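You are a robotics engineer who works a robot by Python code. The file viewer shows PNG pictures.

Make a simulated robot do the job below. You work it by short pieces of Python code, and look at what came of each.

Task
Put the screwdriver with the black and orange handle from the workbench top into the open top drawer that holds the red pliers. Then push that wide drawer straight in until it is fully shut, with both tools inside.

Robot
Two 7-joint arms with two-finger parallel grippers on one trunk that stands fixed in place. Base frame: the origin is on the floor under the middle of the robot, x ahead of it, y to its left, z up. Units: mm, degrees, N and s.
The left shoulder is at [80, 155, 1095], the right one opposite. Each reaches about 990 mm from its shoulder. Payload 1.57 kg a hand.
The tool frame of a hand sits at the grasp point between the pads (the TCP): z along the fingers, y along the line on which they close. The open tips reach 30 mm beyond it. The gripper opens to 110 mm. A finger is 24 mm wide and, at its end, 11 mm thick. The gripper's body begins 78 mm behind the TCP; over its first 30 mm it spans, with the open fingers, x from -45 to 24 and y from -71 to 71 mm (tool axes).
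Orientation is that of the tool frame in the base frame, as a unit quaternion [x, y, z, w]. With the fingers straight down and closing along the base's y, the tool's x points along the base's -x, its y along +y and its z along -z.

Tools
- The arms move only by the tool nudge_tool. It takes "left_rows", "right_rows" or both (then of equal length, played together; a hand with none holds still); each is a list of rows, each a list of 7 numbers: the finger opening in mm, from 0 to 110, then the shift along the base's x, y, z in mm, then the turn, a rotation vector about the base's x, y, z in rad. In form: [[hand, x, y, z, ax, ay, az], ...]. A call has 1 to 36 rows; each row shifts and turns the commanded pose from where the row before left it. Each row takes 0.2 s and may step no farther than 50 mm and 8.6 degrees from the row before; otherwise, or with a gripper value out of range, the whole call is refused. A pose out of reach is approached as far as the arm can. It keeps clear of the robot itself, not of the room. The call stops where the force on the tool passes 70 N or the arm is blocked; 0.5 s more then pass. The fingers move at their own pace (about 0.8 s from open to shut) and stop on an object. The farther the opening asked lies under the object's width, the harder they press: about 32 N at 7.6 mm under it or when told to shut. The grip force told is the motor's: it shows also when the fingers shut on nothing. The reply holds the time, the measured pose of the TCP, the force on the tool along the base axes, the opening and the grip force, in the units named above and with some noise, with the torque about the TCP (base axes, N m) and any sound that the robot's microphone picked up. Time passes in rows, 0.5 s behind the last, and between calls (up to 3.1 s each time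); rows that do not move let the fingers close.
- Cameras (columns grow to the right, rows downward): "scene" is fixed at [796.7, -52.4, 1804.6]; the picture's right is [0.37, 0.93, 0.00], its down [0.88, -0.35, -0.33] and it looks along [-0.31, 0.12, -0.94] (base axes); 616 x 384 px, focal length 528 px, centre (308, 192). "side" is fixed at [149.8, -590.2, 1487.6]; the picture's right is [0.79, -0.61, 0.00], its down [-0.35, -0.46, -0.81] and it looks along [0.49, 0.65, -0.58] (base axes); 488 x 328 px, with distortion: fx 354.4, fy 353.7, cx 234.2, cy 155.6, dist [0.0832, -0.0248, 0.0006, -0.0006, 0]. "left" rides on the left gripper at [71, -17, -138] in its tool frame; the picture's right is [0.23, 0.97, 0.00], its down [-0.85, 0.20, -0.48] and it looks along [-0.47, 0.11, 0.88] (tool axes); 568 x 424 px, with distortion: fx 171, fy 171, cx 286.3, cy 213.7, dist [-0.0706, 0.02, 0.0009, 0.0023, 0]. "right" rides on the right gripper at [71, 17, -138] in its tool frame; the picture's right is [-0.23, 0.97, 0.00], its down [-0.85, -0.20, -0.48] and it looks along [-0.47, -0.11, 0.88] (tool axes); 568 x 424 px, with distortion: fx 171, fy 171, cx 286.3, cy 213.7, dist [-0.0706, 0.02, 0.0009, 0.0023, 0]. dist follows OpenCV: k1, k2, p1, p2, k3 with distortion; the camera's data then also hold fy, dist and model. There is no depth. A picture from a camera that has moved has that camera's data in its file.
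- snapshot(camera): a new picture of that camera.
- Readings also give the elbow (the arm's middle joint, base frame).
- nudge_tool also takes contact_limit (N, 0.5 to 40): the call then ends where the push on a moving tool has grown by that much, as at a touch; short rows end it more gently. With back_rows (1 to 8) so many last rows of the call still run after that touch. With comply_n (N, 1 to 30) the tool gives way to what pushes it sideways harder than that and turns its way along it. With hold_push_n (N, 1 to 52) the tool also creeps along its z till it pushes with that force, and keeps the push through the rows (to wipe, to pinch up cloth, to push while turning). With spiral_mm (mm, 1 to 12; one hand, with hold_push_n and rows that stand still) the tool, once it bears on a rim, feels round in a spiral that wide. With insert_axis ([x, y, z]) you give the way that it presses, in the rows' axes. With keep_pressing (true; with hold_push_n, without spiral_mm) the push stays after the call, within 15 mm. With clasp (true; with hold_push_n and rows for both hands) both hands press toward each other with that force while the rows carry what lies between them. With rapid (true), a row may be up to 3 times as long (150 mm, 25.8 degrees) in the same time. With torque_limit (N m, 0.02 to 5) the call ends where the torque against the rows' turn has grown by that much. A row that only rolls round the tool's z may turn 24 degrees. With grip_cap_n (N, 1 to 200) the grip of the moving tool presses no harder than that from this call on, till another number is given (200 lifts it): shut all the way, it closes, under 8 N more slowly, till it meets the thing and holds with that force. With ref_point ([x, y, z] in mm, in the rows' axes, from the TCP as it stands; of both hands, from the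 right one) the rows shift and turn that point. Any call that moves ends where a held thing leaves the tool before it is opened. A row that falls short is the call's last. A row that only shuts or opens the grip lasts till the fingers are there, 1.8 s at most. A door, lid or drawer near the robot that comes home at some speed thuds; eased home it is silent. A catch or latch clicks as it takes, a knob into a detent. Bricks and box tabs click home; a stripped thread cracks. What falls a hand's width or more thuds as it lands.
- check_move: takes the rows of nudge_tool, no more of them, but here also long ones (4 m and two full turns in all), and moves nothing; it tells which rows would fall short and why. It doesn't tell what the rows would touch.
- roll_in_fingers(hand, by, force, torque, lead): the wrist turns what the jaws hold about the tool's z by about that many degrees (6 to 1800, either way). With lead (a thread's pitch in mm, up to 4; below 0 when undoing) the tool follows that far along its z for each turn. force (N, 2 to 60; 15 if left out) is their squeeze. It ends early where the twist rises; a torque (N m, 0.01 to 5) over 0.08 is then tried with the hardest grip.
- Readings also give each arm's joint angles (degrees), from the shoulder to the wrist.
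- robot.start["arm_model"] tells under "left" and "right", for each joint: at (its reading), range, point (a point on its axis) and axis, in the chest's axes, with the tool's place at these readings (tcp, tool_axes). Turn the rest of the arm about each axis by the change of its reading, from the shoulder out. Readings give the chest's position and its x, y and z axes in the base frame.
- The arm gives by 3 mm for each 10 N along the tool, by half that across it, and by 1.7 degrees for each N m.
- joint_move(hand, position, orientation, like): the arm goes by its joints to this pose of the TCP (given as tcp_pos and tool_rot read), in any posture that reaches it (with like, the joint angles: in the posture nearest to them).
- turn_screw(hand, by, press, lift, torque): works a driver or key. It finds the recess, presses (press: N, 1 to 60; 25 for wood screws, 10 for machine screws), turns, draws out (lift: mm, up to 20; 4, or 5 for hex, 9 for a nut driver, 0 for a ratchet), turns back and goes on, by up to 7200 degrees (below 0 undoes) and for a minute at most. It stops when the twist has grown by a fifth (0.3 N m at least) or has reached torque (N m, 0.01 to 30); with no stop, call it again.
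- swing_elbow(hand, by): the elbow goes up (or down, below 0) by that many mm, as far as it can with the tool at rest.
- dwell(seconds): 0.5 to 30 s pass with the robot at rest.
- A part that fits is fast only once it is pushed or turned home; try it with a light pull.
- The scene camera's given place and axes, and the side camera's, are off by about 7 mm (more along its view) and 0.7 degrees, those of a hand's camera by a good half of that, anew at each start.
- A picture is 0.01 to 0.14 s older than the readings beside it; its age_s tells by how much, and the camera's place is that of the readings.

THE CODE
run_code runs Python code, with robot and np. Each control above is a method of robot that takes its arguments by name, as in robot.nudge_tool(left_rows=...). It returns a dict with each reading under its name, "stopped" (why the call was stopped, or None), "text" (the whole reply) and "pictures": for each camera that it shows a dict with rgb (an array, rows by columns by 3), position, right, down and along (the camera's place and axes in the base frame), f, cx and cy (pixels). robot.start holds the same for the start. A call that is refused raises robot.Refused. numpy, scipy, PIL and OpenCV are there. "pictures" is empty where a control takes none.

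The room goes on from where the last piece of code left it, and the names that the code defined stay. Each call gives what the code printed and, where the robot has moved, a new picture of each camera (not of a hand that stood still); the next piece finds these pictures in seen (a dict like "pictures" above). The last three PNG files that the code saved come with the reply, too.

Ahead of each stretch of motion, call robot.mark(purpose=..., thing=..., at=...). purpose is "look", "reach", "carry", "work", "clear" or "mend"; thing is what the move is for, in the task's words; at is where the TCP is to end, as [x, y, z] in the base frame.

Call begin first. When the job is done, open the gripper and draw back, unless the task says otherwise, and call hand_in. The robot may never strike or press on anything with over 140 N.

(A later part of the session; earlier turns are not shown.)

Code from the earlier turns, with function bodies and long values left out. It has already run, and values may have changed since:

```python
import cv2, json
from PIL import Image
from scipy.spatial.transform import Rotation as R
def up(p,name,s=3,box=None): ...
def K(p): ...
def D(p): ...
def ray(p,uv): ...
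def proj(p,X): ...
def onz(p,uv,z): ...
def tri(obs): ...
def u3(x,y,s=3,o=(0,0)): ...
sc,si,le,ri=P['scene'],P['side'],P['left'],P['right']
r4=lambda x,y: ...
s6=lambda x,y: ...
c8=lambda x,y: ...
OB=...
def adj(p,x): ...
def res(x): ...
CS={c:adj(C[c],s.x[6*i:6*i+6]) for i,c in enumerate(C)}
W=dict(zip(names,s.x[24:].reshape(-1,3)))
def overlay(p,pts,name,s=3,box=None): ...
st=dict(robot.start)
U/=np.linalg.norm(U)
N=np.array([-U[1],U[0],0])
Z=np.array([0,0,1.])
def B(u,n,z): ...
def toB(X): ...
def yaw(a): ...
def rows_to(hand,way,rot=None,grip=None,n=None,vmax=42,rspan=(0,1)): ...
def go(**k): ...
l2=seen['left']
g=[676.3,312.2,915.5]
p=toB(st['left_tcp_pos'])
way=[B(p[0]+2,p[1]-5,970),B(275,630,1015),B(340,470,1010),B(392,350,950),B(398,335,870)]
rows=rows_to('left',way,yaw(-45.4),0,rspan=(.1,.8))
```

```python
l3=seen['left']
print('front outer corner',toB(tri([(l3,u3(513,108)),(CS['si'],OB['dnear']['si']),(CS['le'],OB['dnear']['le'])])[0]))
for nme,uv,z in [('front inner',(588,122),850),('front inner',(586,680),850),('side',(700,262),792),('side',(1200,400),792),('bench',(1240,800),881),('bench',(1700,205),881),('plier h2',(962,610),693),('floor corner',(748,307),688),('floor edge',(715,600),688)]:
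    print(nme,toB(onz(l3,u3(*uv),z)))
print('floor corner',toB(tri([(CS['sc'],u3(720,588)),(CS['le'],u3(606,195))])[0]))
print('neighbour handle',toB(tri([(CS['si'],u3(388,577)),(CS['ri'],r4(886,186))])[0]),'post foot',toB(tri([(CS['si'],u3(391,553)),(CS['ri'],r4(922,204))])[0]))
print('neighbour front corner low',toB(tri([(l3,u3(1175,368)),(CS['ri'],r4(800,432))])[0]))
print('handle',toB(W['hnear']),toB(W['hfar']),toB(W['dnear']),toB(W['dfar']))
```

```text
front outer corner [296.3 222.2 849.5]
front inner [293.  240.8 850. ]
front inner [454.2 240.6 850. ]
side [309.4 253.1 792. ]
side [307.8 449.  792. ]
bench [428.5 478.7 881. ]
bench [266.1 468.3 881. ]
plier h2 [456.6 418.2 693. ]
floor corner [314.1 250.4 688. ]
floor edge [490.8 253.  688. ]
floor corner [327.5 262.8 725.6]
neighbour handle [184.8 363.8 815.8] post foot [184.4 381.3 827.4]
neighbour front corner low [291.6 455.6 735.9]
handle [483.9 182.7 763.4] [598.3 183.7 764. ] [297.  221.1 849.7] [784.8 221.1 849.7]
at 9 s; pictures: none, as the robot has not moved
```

```python
robot.mark(purpose='carry',thing='screwdriver with the black and orange handle',at=B(395,331,724).tolist())
r=go(left_rows=rows_to('left',[B(395,331,744)],yaw(-45.4),0,vmax=32))
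print(toB(st['left_tcp_pos']))
if not r['stopped']:
    r=go(left_rows=[[0,0,0,-4,0,0,0]]*3+[[0,0,0,-2,0,0,0]]*10,contact_limit=2.5)
print(toB(st['left_tcp_pos']))
```

```text
time_s: 10.7
left_tcp_pos: [511.5, -45.8, 744.1]
left_tool_rot: [0.387, 0.922, 0.001, 0.0]
left_force: [0.0, 0.1, -0.1]
left_ft_torque: [0.0, 0.02, -0.01]
left_grip_width: 32.6
left_finger_force: 31.7
left_joint angles: [-24.2, 55.3, -1.6, 110.9, -23.2, 18.7, 0.1]
left_elbow: [393.7, 46.6, 1307.0]
right_tcp_pos: [549.9, -299.7, 1113.7]
right_tool_rot: [-0.001, 1.0, 0.0, -0.001]
right_force: [0.4, -0.1, 1.1]
right_ft_torque: [0.02, 0.0, 0.0]
right_grip_width: 110.0
right_finger_force: 0.1
right_joint angles: [11.4, 14.6, -0.7, 96.1, -9.5, 67.5, -8.5]
right_elbow: [215.2, -238.3, 1454.6]
left joints allow a turn about the tool's z of: [210.0, -250.0]
chest position: [83.5, -1.0, 1095.5]
chest axes: [[1.0, 0.0, -0.0034], [0.0, 1.0, 0.0009], [0.0034, -0.0009, 1.0]]
[391.7 332.1 744.1]
time_s: 13.2
left_tcp_pos: [512.9, -47.1, 721.7]
left_tool_rot: [0.387, 0.922, 0.001, 0.0]
left_force: [-0.1, 0.3, 0.3]
left_ft_torque: [0.04, -0.02, -0.01]
left_grip_width: 32.6
left_finger_force: 32.0
left_joint angles: [-24.4, 58.3, -2.3, 109.5, -23.4, 16.9, 0.4]
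left_elbow: [403.4, 40.5, 1290.9]
right_tcp_pos: [550.1, -299.8, 1113.7]
right_tool_rot: [-0.001, 1.0, 0.0, -0.001]
right_force: [-0.6, -0.3, 0.4]
right_ft_torque: [-0.04, -0.01, -0.01]
right_grip_width: 110.0
right_finger_force: 0.2
right_joint angles: [11.4, 14.7, -0.7, 96.1, -9.5, 67.6, -8.5]
right_elbow: [215.2, -238.3, 1454.6]
left joints allow a turn about the tool's z of: [210.0, -250.0]
chest position: [83.5, -1.0, 1095.5]
chest axes: [[1.0, 0.0, -0.0034], [0.0, 1.0, 0.0009], [0.0034, -0.0009, 1.0]]
stopped in row 10 (left hand): the force on the tool changed by as much as was asked; the commanded pose now lies on the row's line, as far along as the tool got
[393.6 332.2 721.7]
at 13 s; pictures: scene, left, side
```

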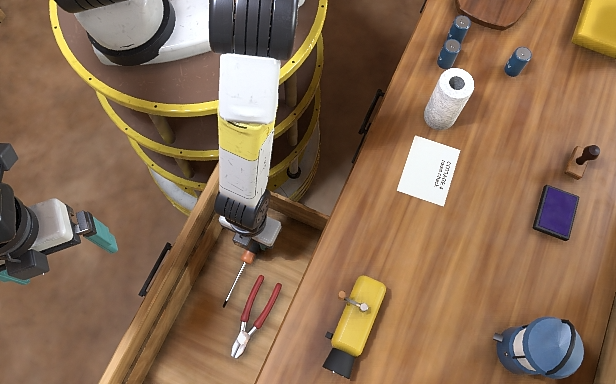

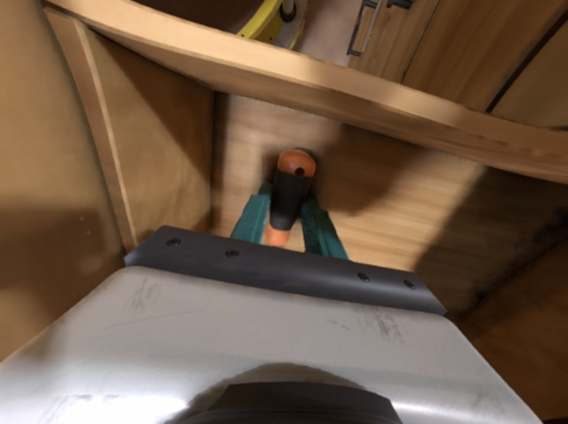

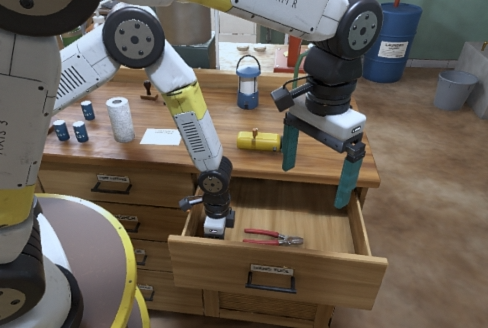

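```python
p=toB(st['left_tcp_pos'])
end=B(300,420,1040)
rows=[[56,0,0,0,0,0,0]]+rows_to('left',[B(p[0],p[1]+1,820),B(p[0]-4,p[1]+5,910),end],None,56)
robot.mark(purpose='clear',thing='screwdriver with the black and orange handle',at=end.tolist())
r=go(left_rows=rows)
# plan the push with the right hand
tilt=np.radians(58)
tz=N*np.sin(tilt)-Z*np.cos(tilt); ty=-U; tx=np.cross(ty,tz)
RP=R.from_matrix(np.stack([tx,ty,tz],1))
print(tx,np.degrees((RP*R.from_quat(st['right_tool_rot']).inv()).magnitude()),toB(st['right_tcp_pos']))
# label edges on the front plane
def onn(p,uv,n):
    o,d=ray(p,uv);return o+d*(n-o@N)/(d@N)
for uv in [(608,622),(860,655),(607,664),(858,697),(1330,900),(600,675)]: print(toB(onn(CS['si'],s6(*uv),221)))
up(robot.snapshot(camera='scene')['pictures']['scene'],'b.png',4,(80,100,400,384))
```

```text
time_s: 16.7
left_tcp_pos: [509.4, 84.0, 1040.7]
left_tool_rot: [0.387, 0.922, -0.001, 0.002]
left_force: [0.3, -0.7, 0.2]
left_ft_torque: [0.01, 0.0, 0.01]
left_grip_width: 55.6
left_finger_force: 0.0
left_joint angles: [-8.2, 15.7, 6.0, 113.9, -13.1, 53.0, -23.5]
left_elbow: [222.6, 188.2, 1463.1]
right_tcp_pos: [548.8, -297.2, 1114.2]
right_tool_rot: [-0.001, 1.0, 0.0, -0.001]
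right_force: [-0.2, 0.1, 0.1]
right_ft_torque: [-0.01, 0.03, 0.04]
right_grip_width: 110.0
right_finger_force: 0.1
right_joint angles: [11.4, 14.8, -0.7, 96.0, -9.5, 67.6, -8.5]
right_elbow: [212.5, -241.9, 1455.1]
left joints allow a turn about the tool's z of: [200.0, -250.0]
chest position: [83.0, -0.5, 1095.5]
chest axes: [[1.0, 0.0, -0.0029], [0.0, 1.0, 0.0004], [0.0029, -0.0004, 1.0]]
[-0.37736179 -0.37203831 -0.8480481 ] 71.98198440785477 [ 596.9  182.2 1114.2]
[492.6 221.  793.3]
[590.3 221.  791.6]
[492.9 221.  767.4]
[591.9 221.  765.9]
[787.2 221.  676.2]
[490.3 221.  760. ]
at 17 s; pictures: scene, left, side, b.png
```

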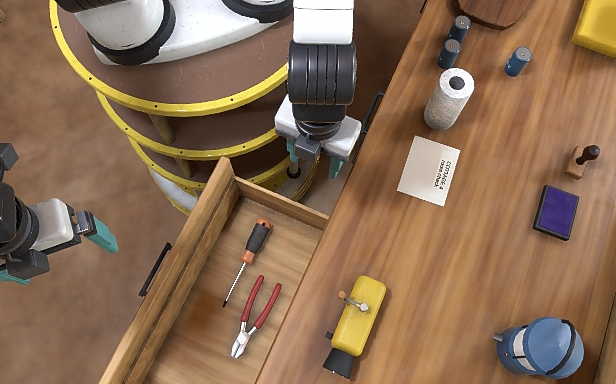

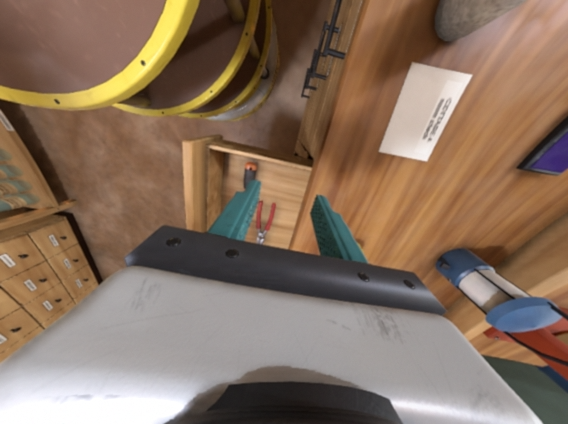

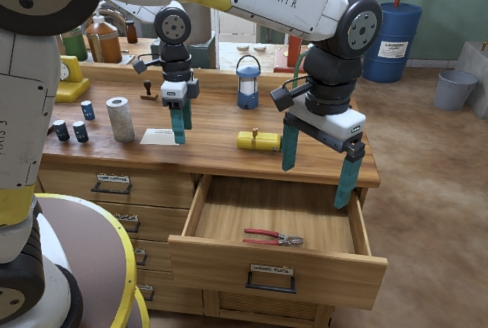

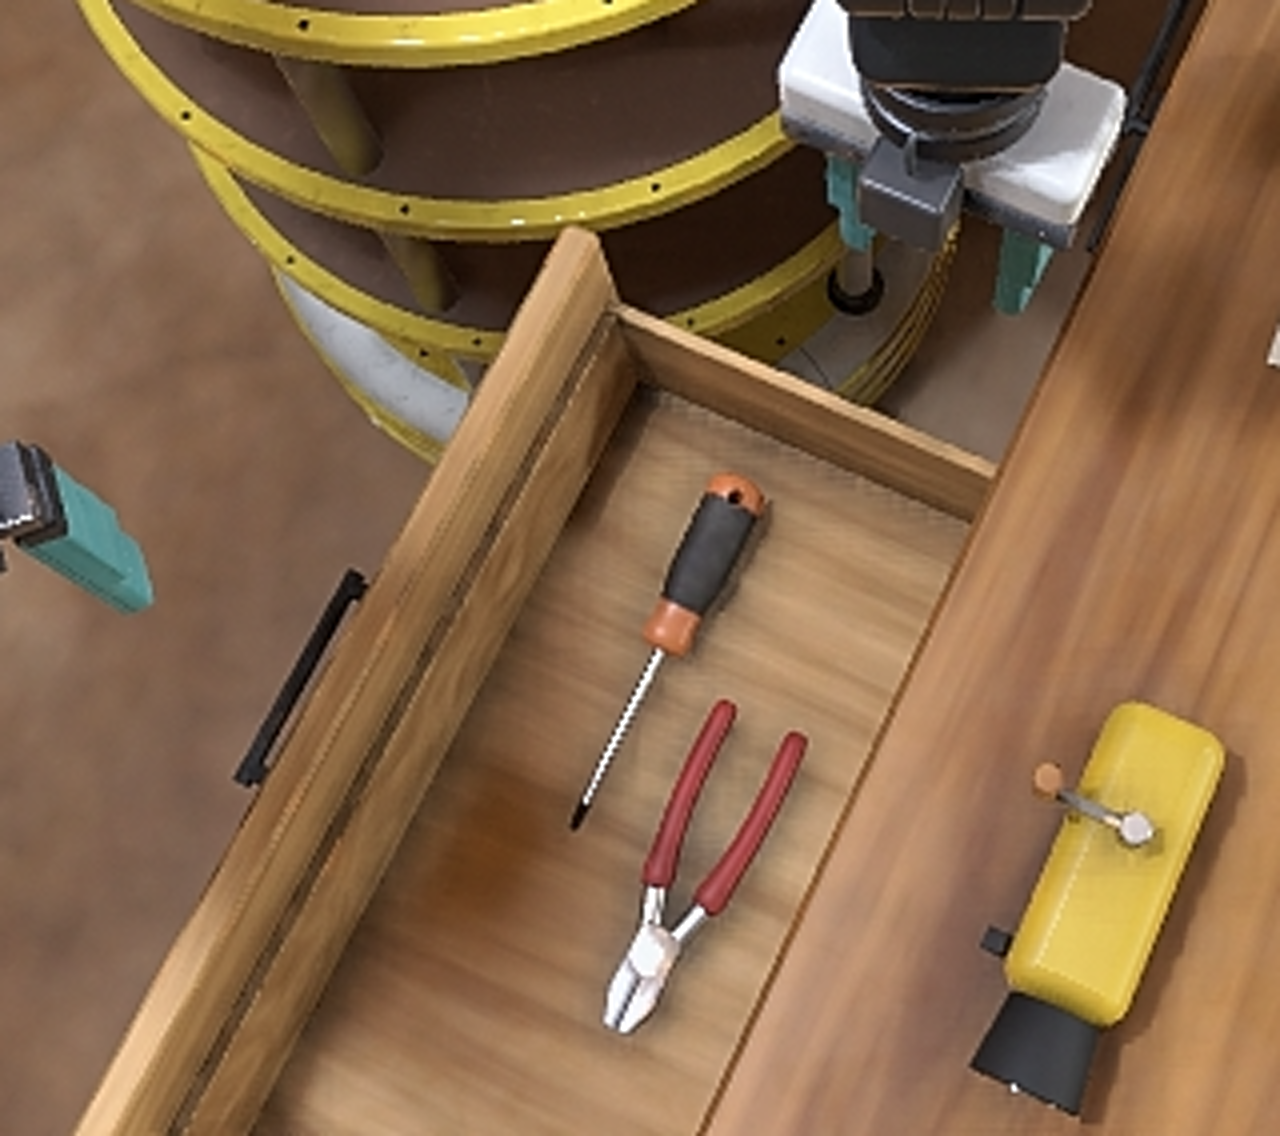

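```python
for uv in [(5,274),(230,294)]: print('side',toB(onz(CS['si'],s6(*uv),675)))
for uv in [(1338,5),(1180,360)]: print('l3',toB(onz(l3,u3(*uv),675)))
for uv in [(830,402),(1190,8)]: print('ri',toB(onz(CS['ri'],r4(*uv),675)))
prep=B(541,170,817)
rowsR=rows_to('right',[B(565,140,960),B(545,140,850),prep],RP,0,rspan=(0,.85))
print(len(rowsR),robot.check_move(right_rows=rowsR+[[0]+(N*50).tolist()+[0,0,0]]*6)['text'])
```

```text
side [139.4 494.9 675. ]
side [264.3 495.8 675. ]
l3 [135.1 491.8 675. ]
l3 [278.8 497.3 675. ]
ri [239.3 485.2 675. ]
ri [ 35.1 482.7 675. ]
14 every row is in reach
at 17 s; pictures: scene, side
```

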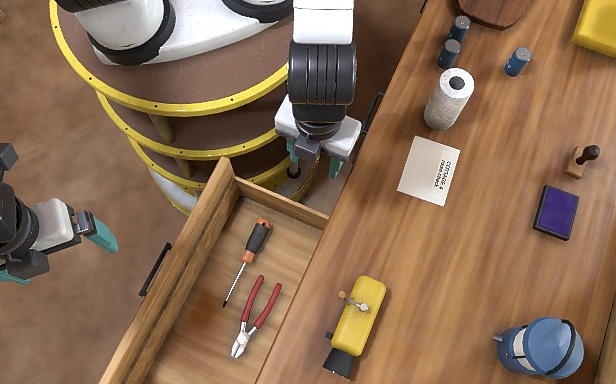

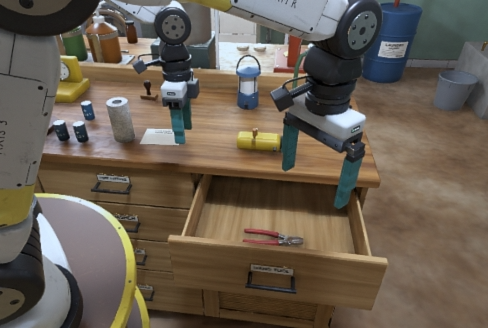

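```python
rowsR=rows_to('right',[B(563,152,950),B(544,152,850),prep],RP,0,rspan=(0,.85))
robot.mark(purpose='reach',thing='open top drawer',at=prep.tolist())
r=go(right_rows=rowsR)
print(toB(st['right_tcp_pos']))
```

```text
time_s: 20.6
left_tcp_pos: [508.3, 81.4, 1040.0]
left_tool_rot: [0.387, 0.922, 0.0, 0.001]
left_force: [0.3, -0.6, -0.2]
left_ft_torque: [0.01, 0.0, 0.03]
left_grip_width: 55.6
left_finger_force: 0.2
left_joint angles: [-8.3, 15.8, 6.0, 113.8, -13.1, 53.1, -23.4]
left_elbow: [222.6, 188.2, 1463.1]
right_tcp_pos: [500.0, -266.9, 816.1]
right_tool_rot: [-0.329, 0.81, 0.187, 0.448]
right_force: [0.4, -0.6, 0.5]
right_ft_torque: [-0.03, -0.03, 0.01]
right_grip_width: 0.0
right_finger_force: 25.4
right_joint angles: [79.5, 57.6, 39.8, 127.0, 70.4, 20.2, -172.0]
right_elbow: [164.1, -516.6, 1223.1]
right joints allow a turn about the tool's z of: [350.0, -130.0]
chest position: [82.3, -0.9, 1095.1]
chest axes: [[1.0, 0.0, -0.0026], [0.0, 1.0, 0.0011], [0.0026, -0.0011, 1.0]]
[541.1 168.7 816.1]
at 21 s; pictures: scene, right, side
```

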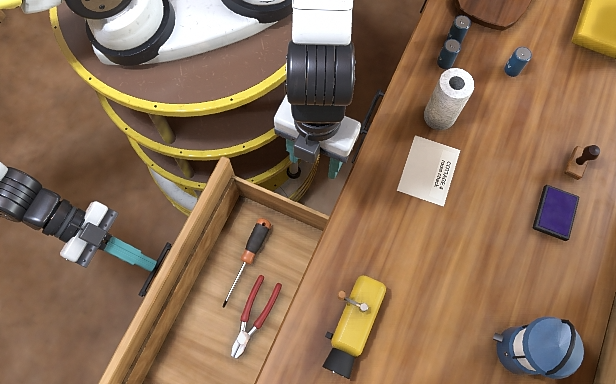

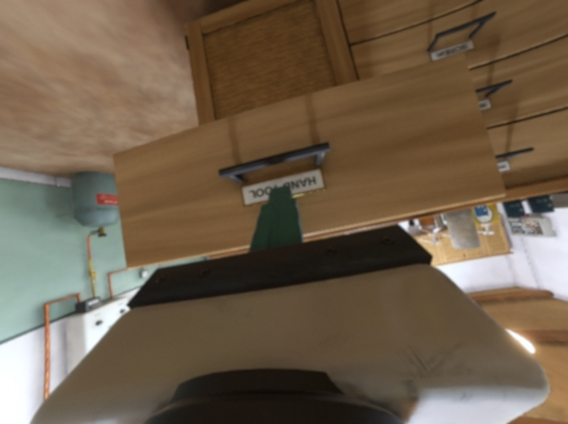

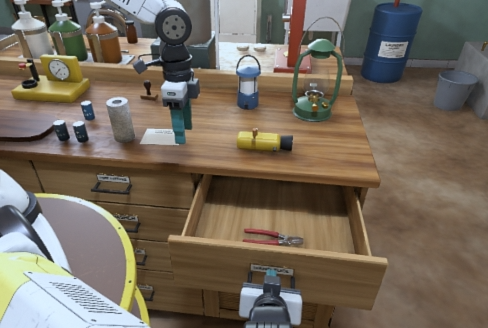

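```python
steps=[5]*5+[8,11]+[13]*15+[10,7]
rows=[[0]+(N*d).tolist()+[0,0,0] for d in steps]
c=robot.check_move(right_rows=rows+[[0]+(N*10).tolist()+[0,0,0]]*5)['text'];print(c)
if 'every row is in reach' in c:
    robot.mark(purpose='work',thing='open top drawer',at=B(541,461,817).tolist())
    r=go(right_rows=rows)
    print(toB(st['right_tcp_pos']))
```

```text
every row is in reach
time_s: 25.8
left_tcp_pos: [508.3, 81.6, 1040.0]
left_tool_rot: [0.387, 0.922, 0.0, 0.001]
left_force: [0.2, -1.7, -0.2]
left_ft_torque: [0.0, -0.01, -0.03]
left_grip_width: 55.6
left_finger_force: 0.0
left_joint angles: [-8.3, 15.7, 6.0, 113.9, -13.2, 53.1, -23.3]
left_elbow: [222.6, 188.2, 1463.1]
right_tcp_pos: [681.9, -87.4, 815.9]
right_tool_rot: [-0.329, 0.81, 0.184, 0.45]
right_force: [-2.3, -1.5, -1.0]
right_ft_torque: [0.01, 0.02, 0.0]
right_grip_width: 0.0
right_finger_force: 25.2
right_joint angles: [59.3, 84.5, 64.0, 111.3, 47.8, -15.5, -144.0]
right_elbow: [311.5, -473.8, 1064.2]
right joints allow a turn about the tool's z of: [350.0, -200.0]
chest position: [82.9, -0.4, 1094.3]
chest axes: [[1.0, 0.0, -0.0031], [0.0, 1.0, 0.0008], [0.0031, -0.0008, 1.0]]
[541.  424.2 815.9]
at 26 s; pictures: scene, right, side
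```

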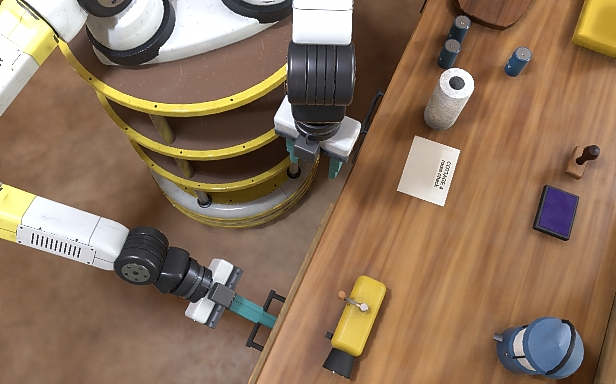

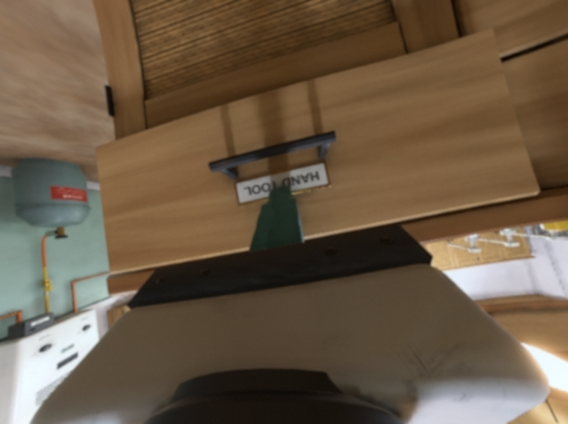

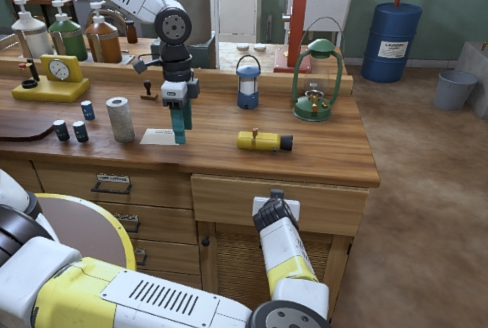

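```python
robot.mark(purpose='work',thing='open top drawer',at=B(541,461,816).tolist())
r=go(right_rows=[[0]+(N*d).tolist()+[0,0,0] for d in [4]*5+[2.5]*14],contact_limit=15)
print(toB(st['right_tcp_pos']),toB(st['right_force']))
up(robot.snapshot(camera='right')['pictures']['right'],'a.png',3);up(robot.snapshot(camera='left')['pictures']['left'],'b.png',5,(200,0,420,270));up(robot.snapshot(camera='side')['pictures']['side'],'c.png',5,(80,140,400,300))
```

```text
time_s: 28.6
left_tcp_pos: [508.4, 81.9, 1040.0]
left_tool_rot: [0.387, 0.922, 0.0, 0.001]
left_force: [-0.8, -0.3, -1.0]
left_ft_torque: [0.01, -0.01, 0.02]
left_grip_width: 55.6
left_finger_force: 0.1
left_joint angles: [-8.3, 15.7, 6.0, 113.9, -13.1, 53.1, -23.4]
left_elbow: [222.6, 188.2, 1463.1]
right_tcp_pos: [701.3, -67.5, 817.3]
right_tool_rot: [-0.331, 0.809, 0.185, 0.45]
right_force: [-3.6, -3.0, 2.0]
right_ft_torque: [0.01, -0.02, 0.03]
right_grip_width: 0.0
right_finger_force: 25.6
right_joint angles: [55.4, 84.9, 64.1, 108.2, 47.3, -15.9, -142.2]
right_elbow: [331.8, -459.6, 1063.7]
right joints allow a turn about the tool's z of: [350.0, -210.0]
chest position: [82.8, -0.4, 1094.3]
chest axes: [[1.0, 0.0002, -0.0029], [-0.0002, 1.0, 0.0009], [0.0029, -0.0009, 1.0]]
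heard: thud
stopped in row 11 (right hand): the force on the tool changed by as much as was asked; the commanded pose now lies on the row's line, as far along as the tool got
[540.4 452.  817.3] [-0.4 -4.7  2. ]
at 29 s; pictures: scene, right, side, a.png, b.png, c.png
```

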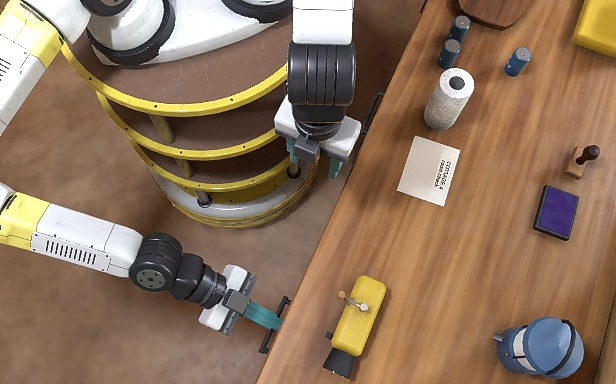

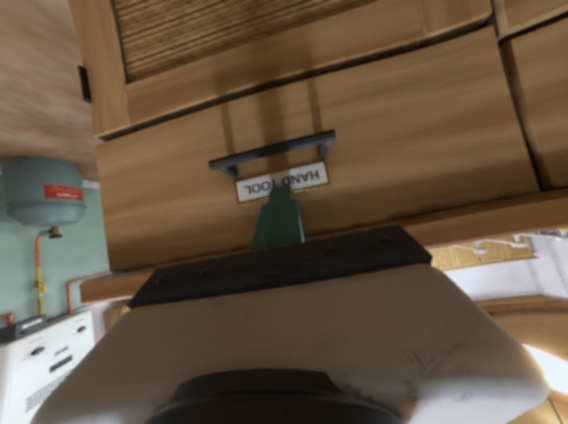

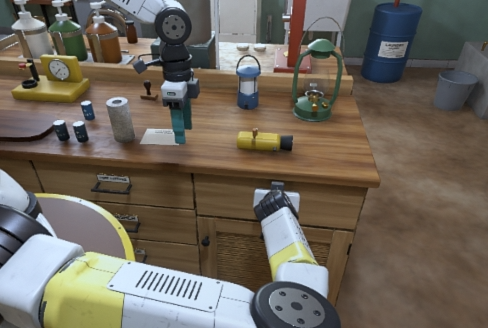

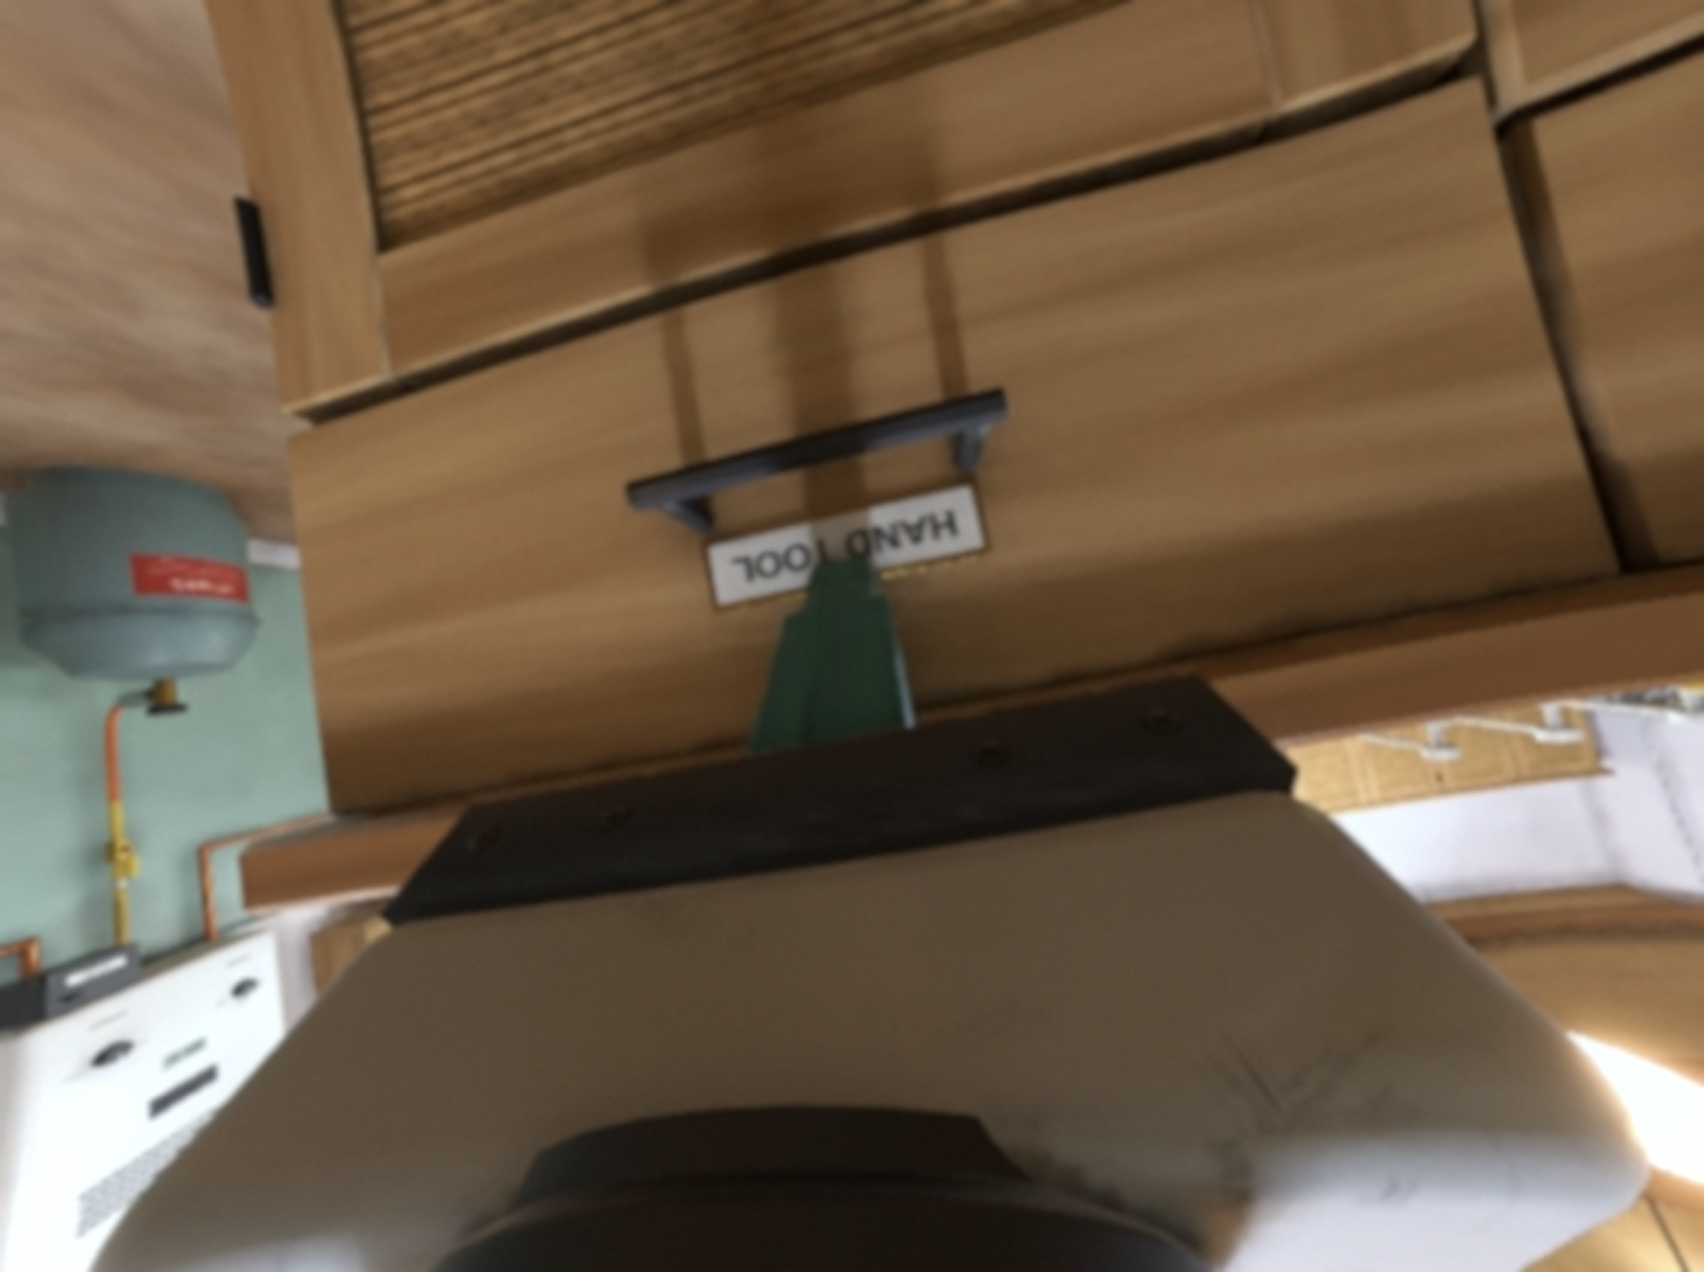

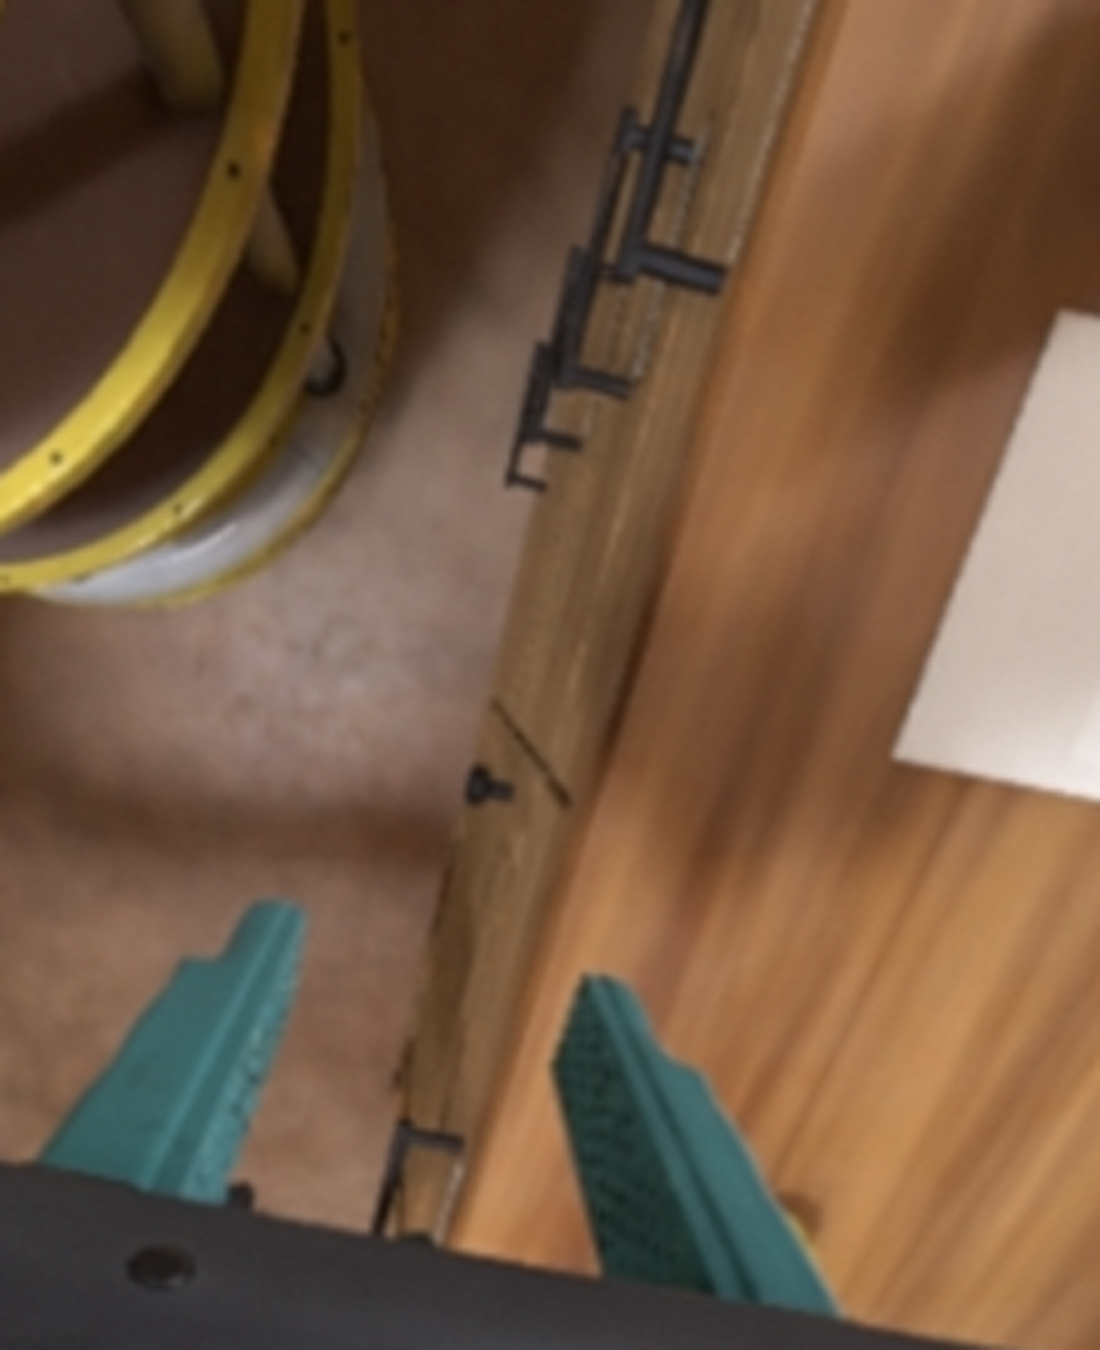

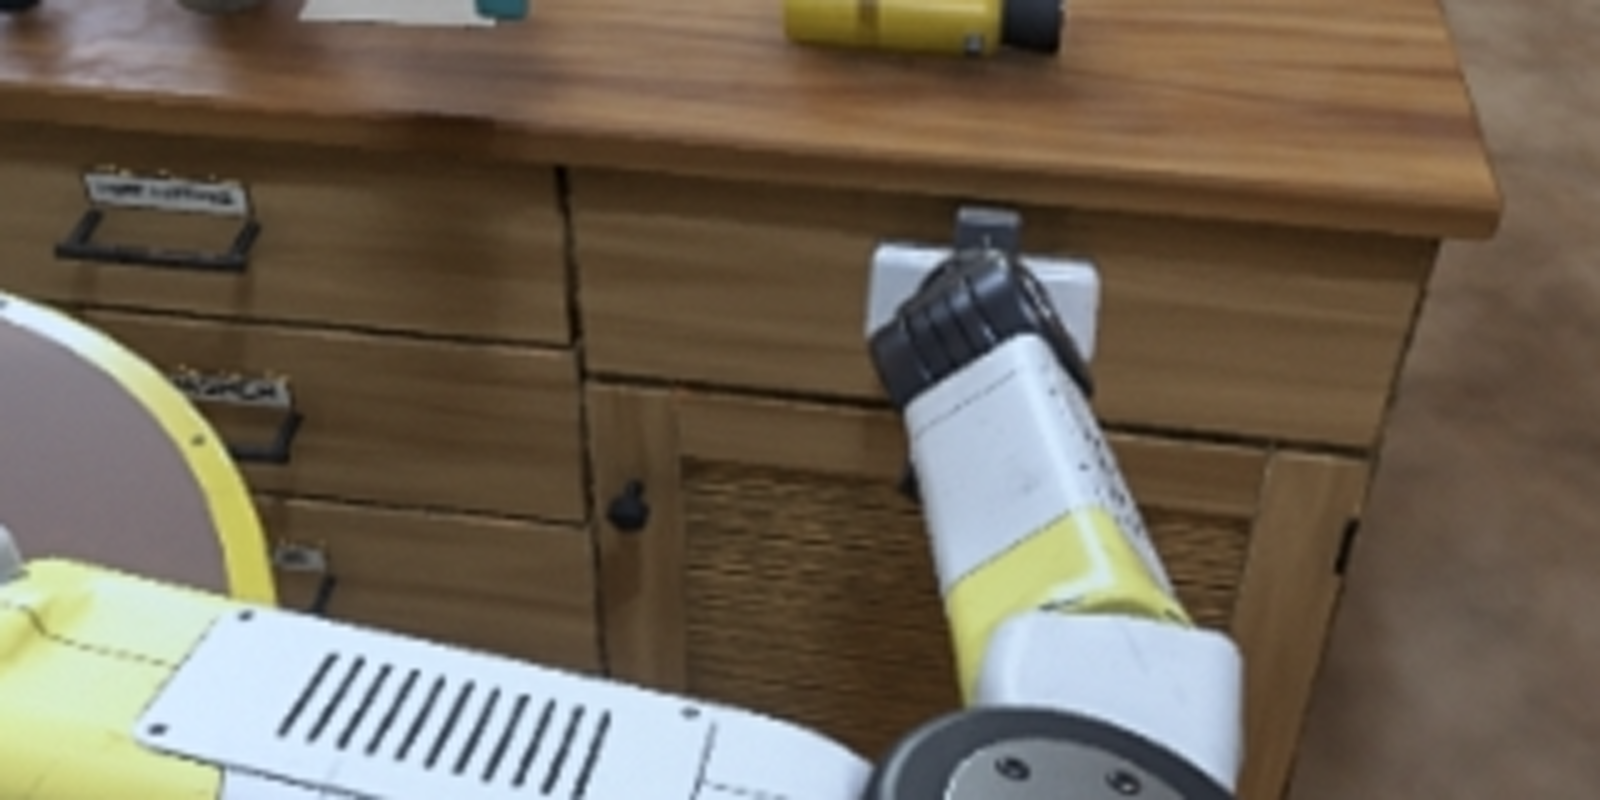

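```python
shut_scene=seen['scene']['rgb'].copy()
end=B(545,300,915)
rows=rows_to('right',[B(541,410,836),end],None,110,vmax=32)
for q in rows[:2]: q[0]=0
robot.mark(purpose='clear',thing='open top drawer',at=end.tolist())
r=go(right_rows=rows)
now=robot.snapshot(camera='scene')['pictures']['scene']['rgb']
Image.fromarray(cv2.resize(np.hstack([shut_scene[280:370,240:310],now[280:370,240:310]]),None,fx=9,fy=9,interpolation=cv2.INTER_CUBIC)).save('a.png')
up(robot.snapshot(camera='side')['pictures']['side'],'c.png',3)
```

```text
time_s: 30.7
left_tcp_pos: [508.5, 81.4, 1039.9]
left_tool_rot: [0.387, 0.922, 0.0, 0.001]
left_force: [0.2, 0.4, 0.2]
left_ft_torque: [-0.01, -0.02, 0.04]
left_grip_width: 55.6
left_finger_force: 0.1
left_joint angles: [-8.3, 15.7, 6.0, 113.8, -13.2, 53.1, -23.3]
left_elbow: [222.6, 188.2, 1463.1]
right_tcp_pos: [599.1, -176.1, 911.8]
right_tool_rot: [-0.331, 0.81, 0.183, 0.449]
right_force: [0.3, -0.5, -0.2]
right_ft_torque: [-0.01, -0.01, 0.0]
right_grip_width: 110.1
right_finger_force: 0.1
right_joint angles: [73.6, 60.2, 63.0, 125.8, 35.7, -0.8, -121.0]
right_elbow: [209.8, -502.2, 1219.0]
right joints allow a turn about the tool's z of: [360.0, -250.0]
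chest position: [82.6, -0.5, 1094.3]
chest axes: [[1.0, 0.0, -0.0029], [0.0, 1.0, 0.0009], [0.0029, -0.0009, 1.0]]
at 31 s; pictures: scene, right, side, a.png, c.png
```

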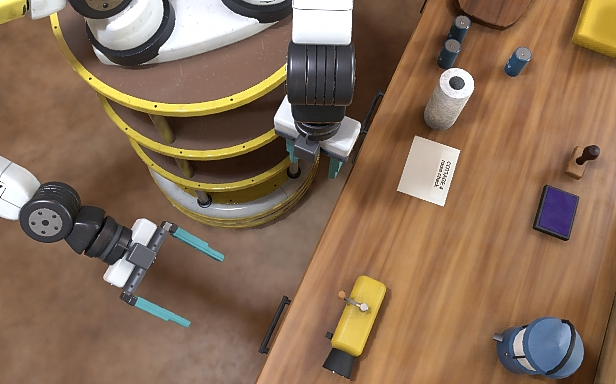

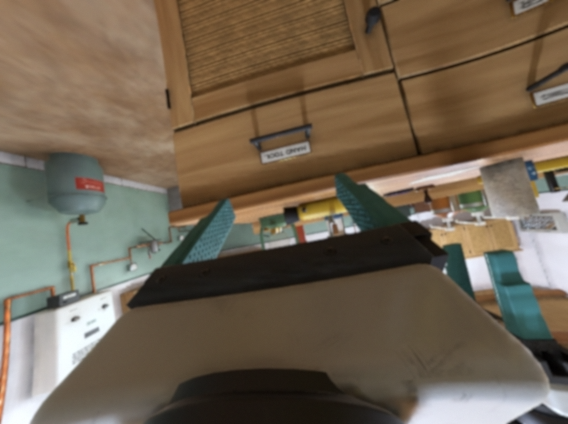

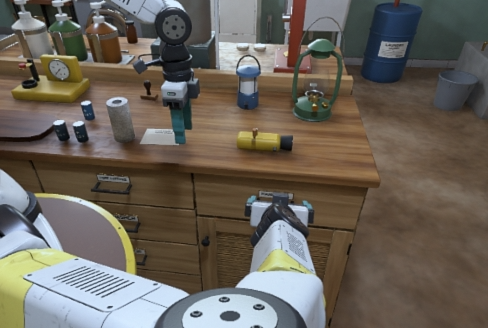

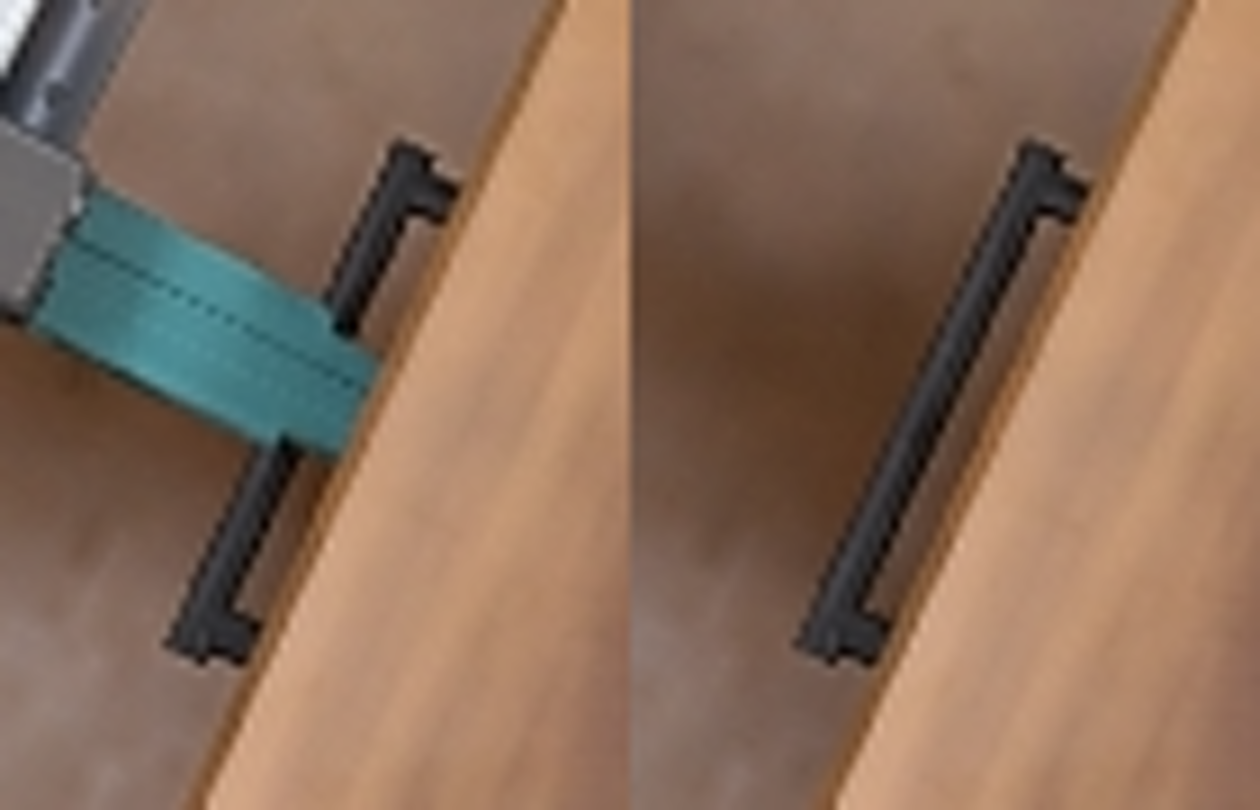

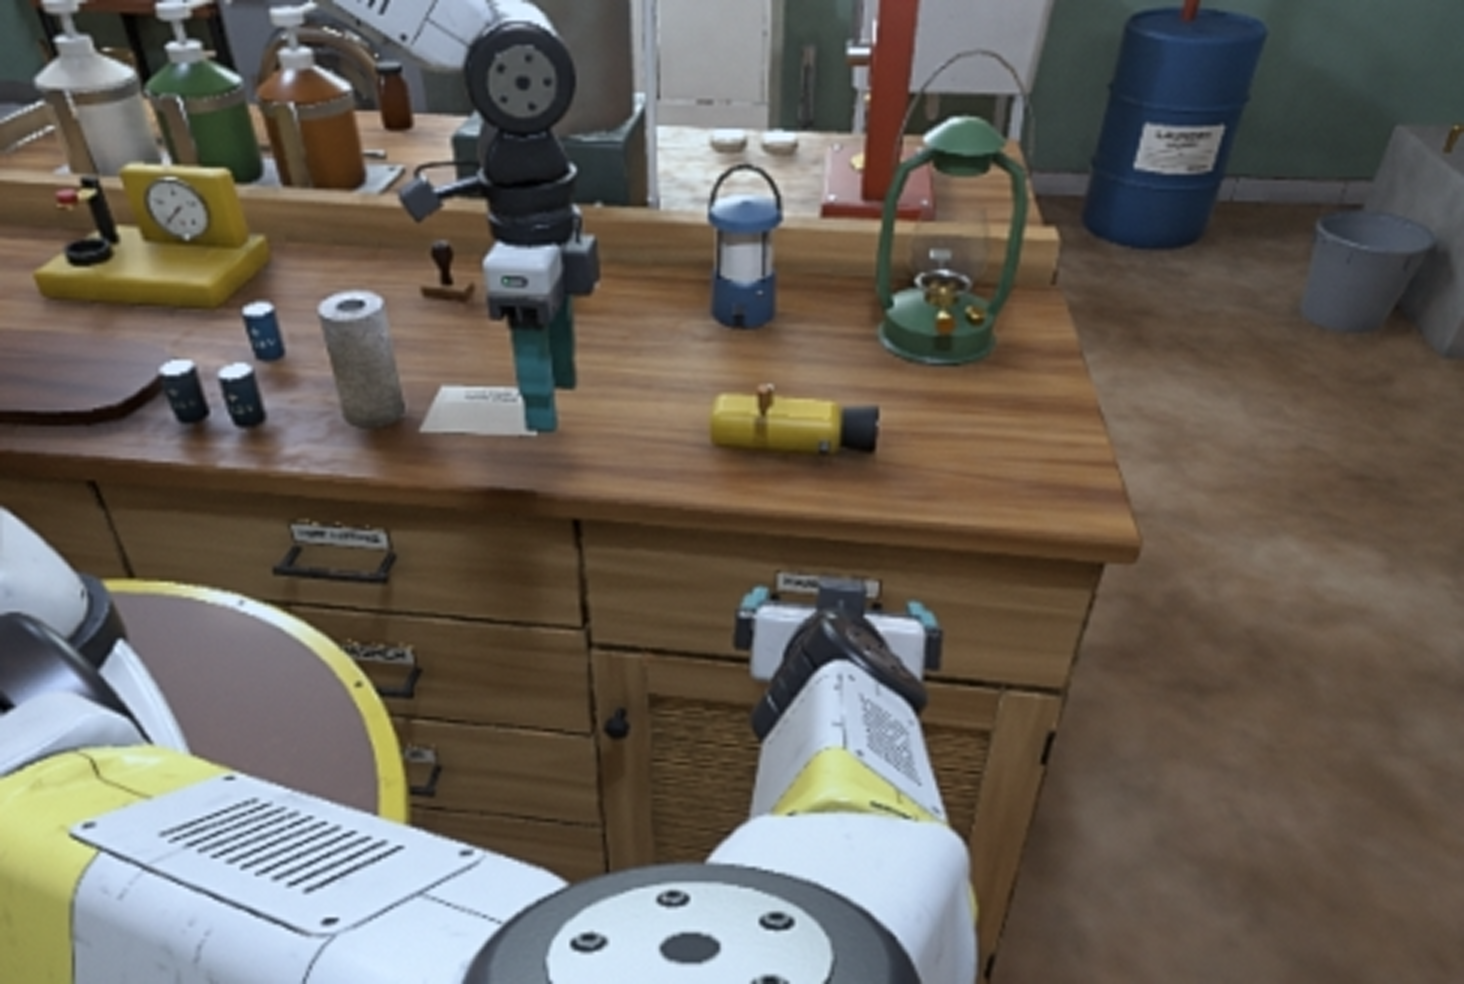

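Request:
hand_in()

```text
Handed in.
```

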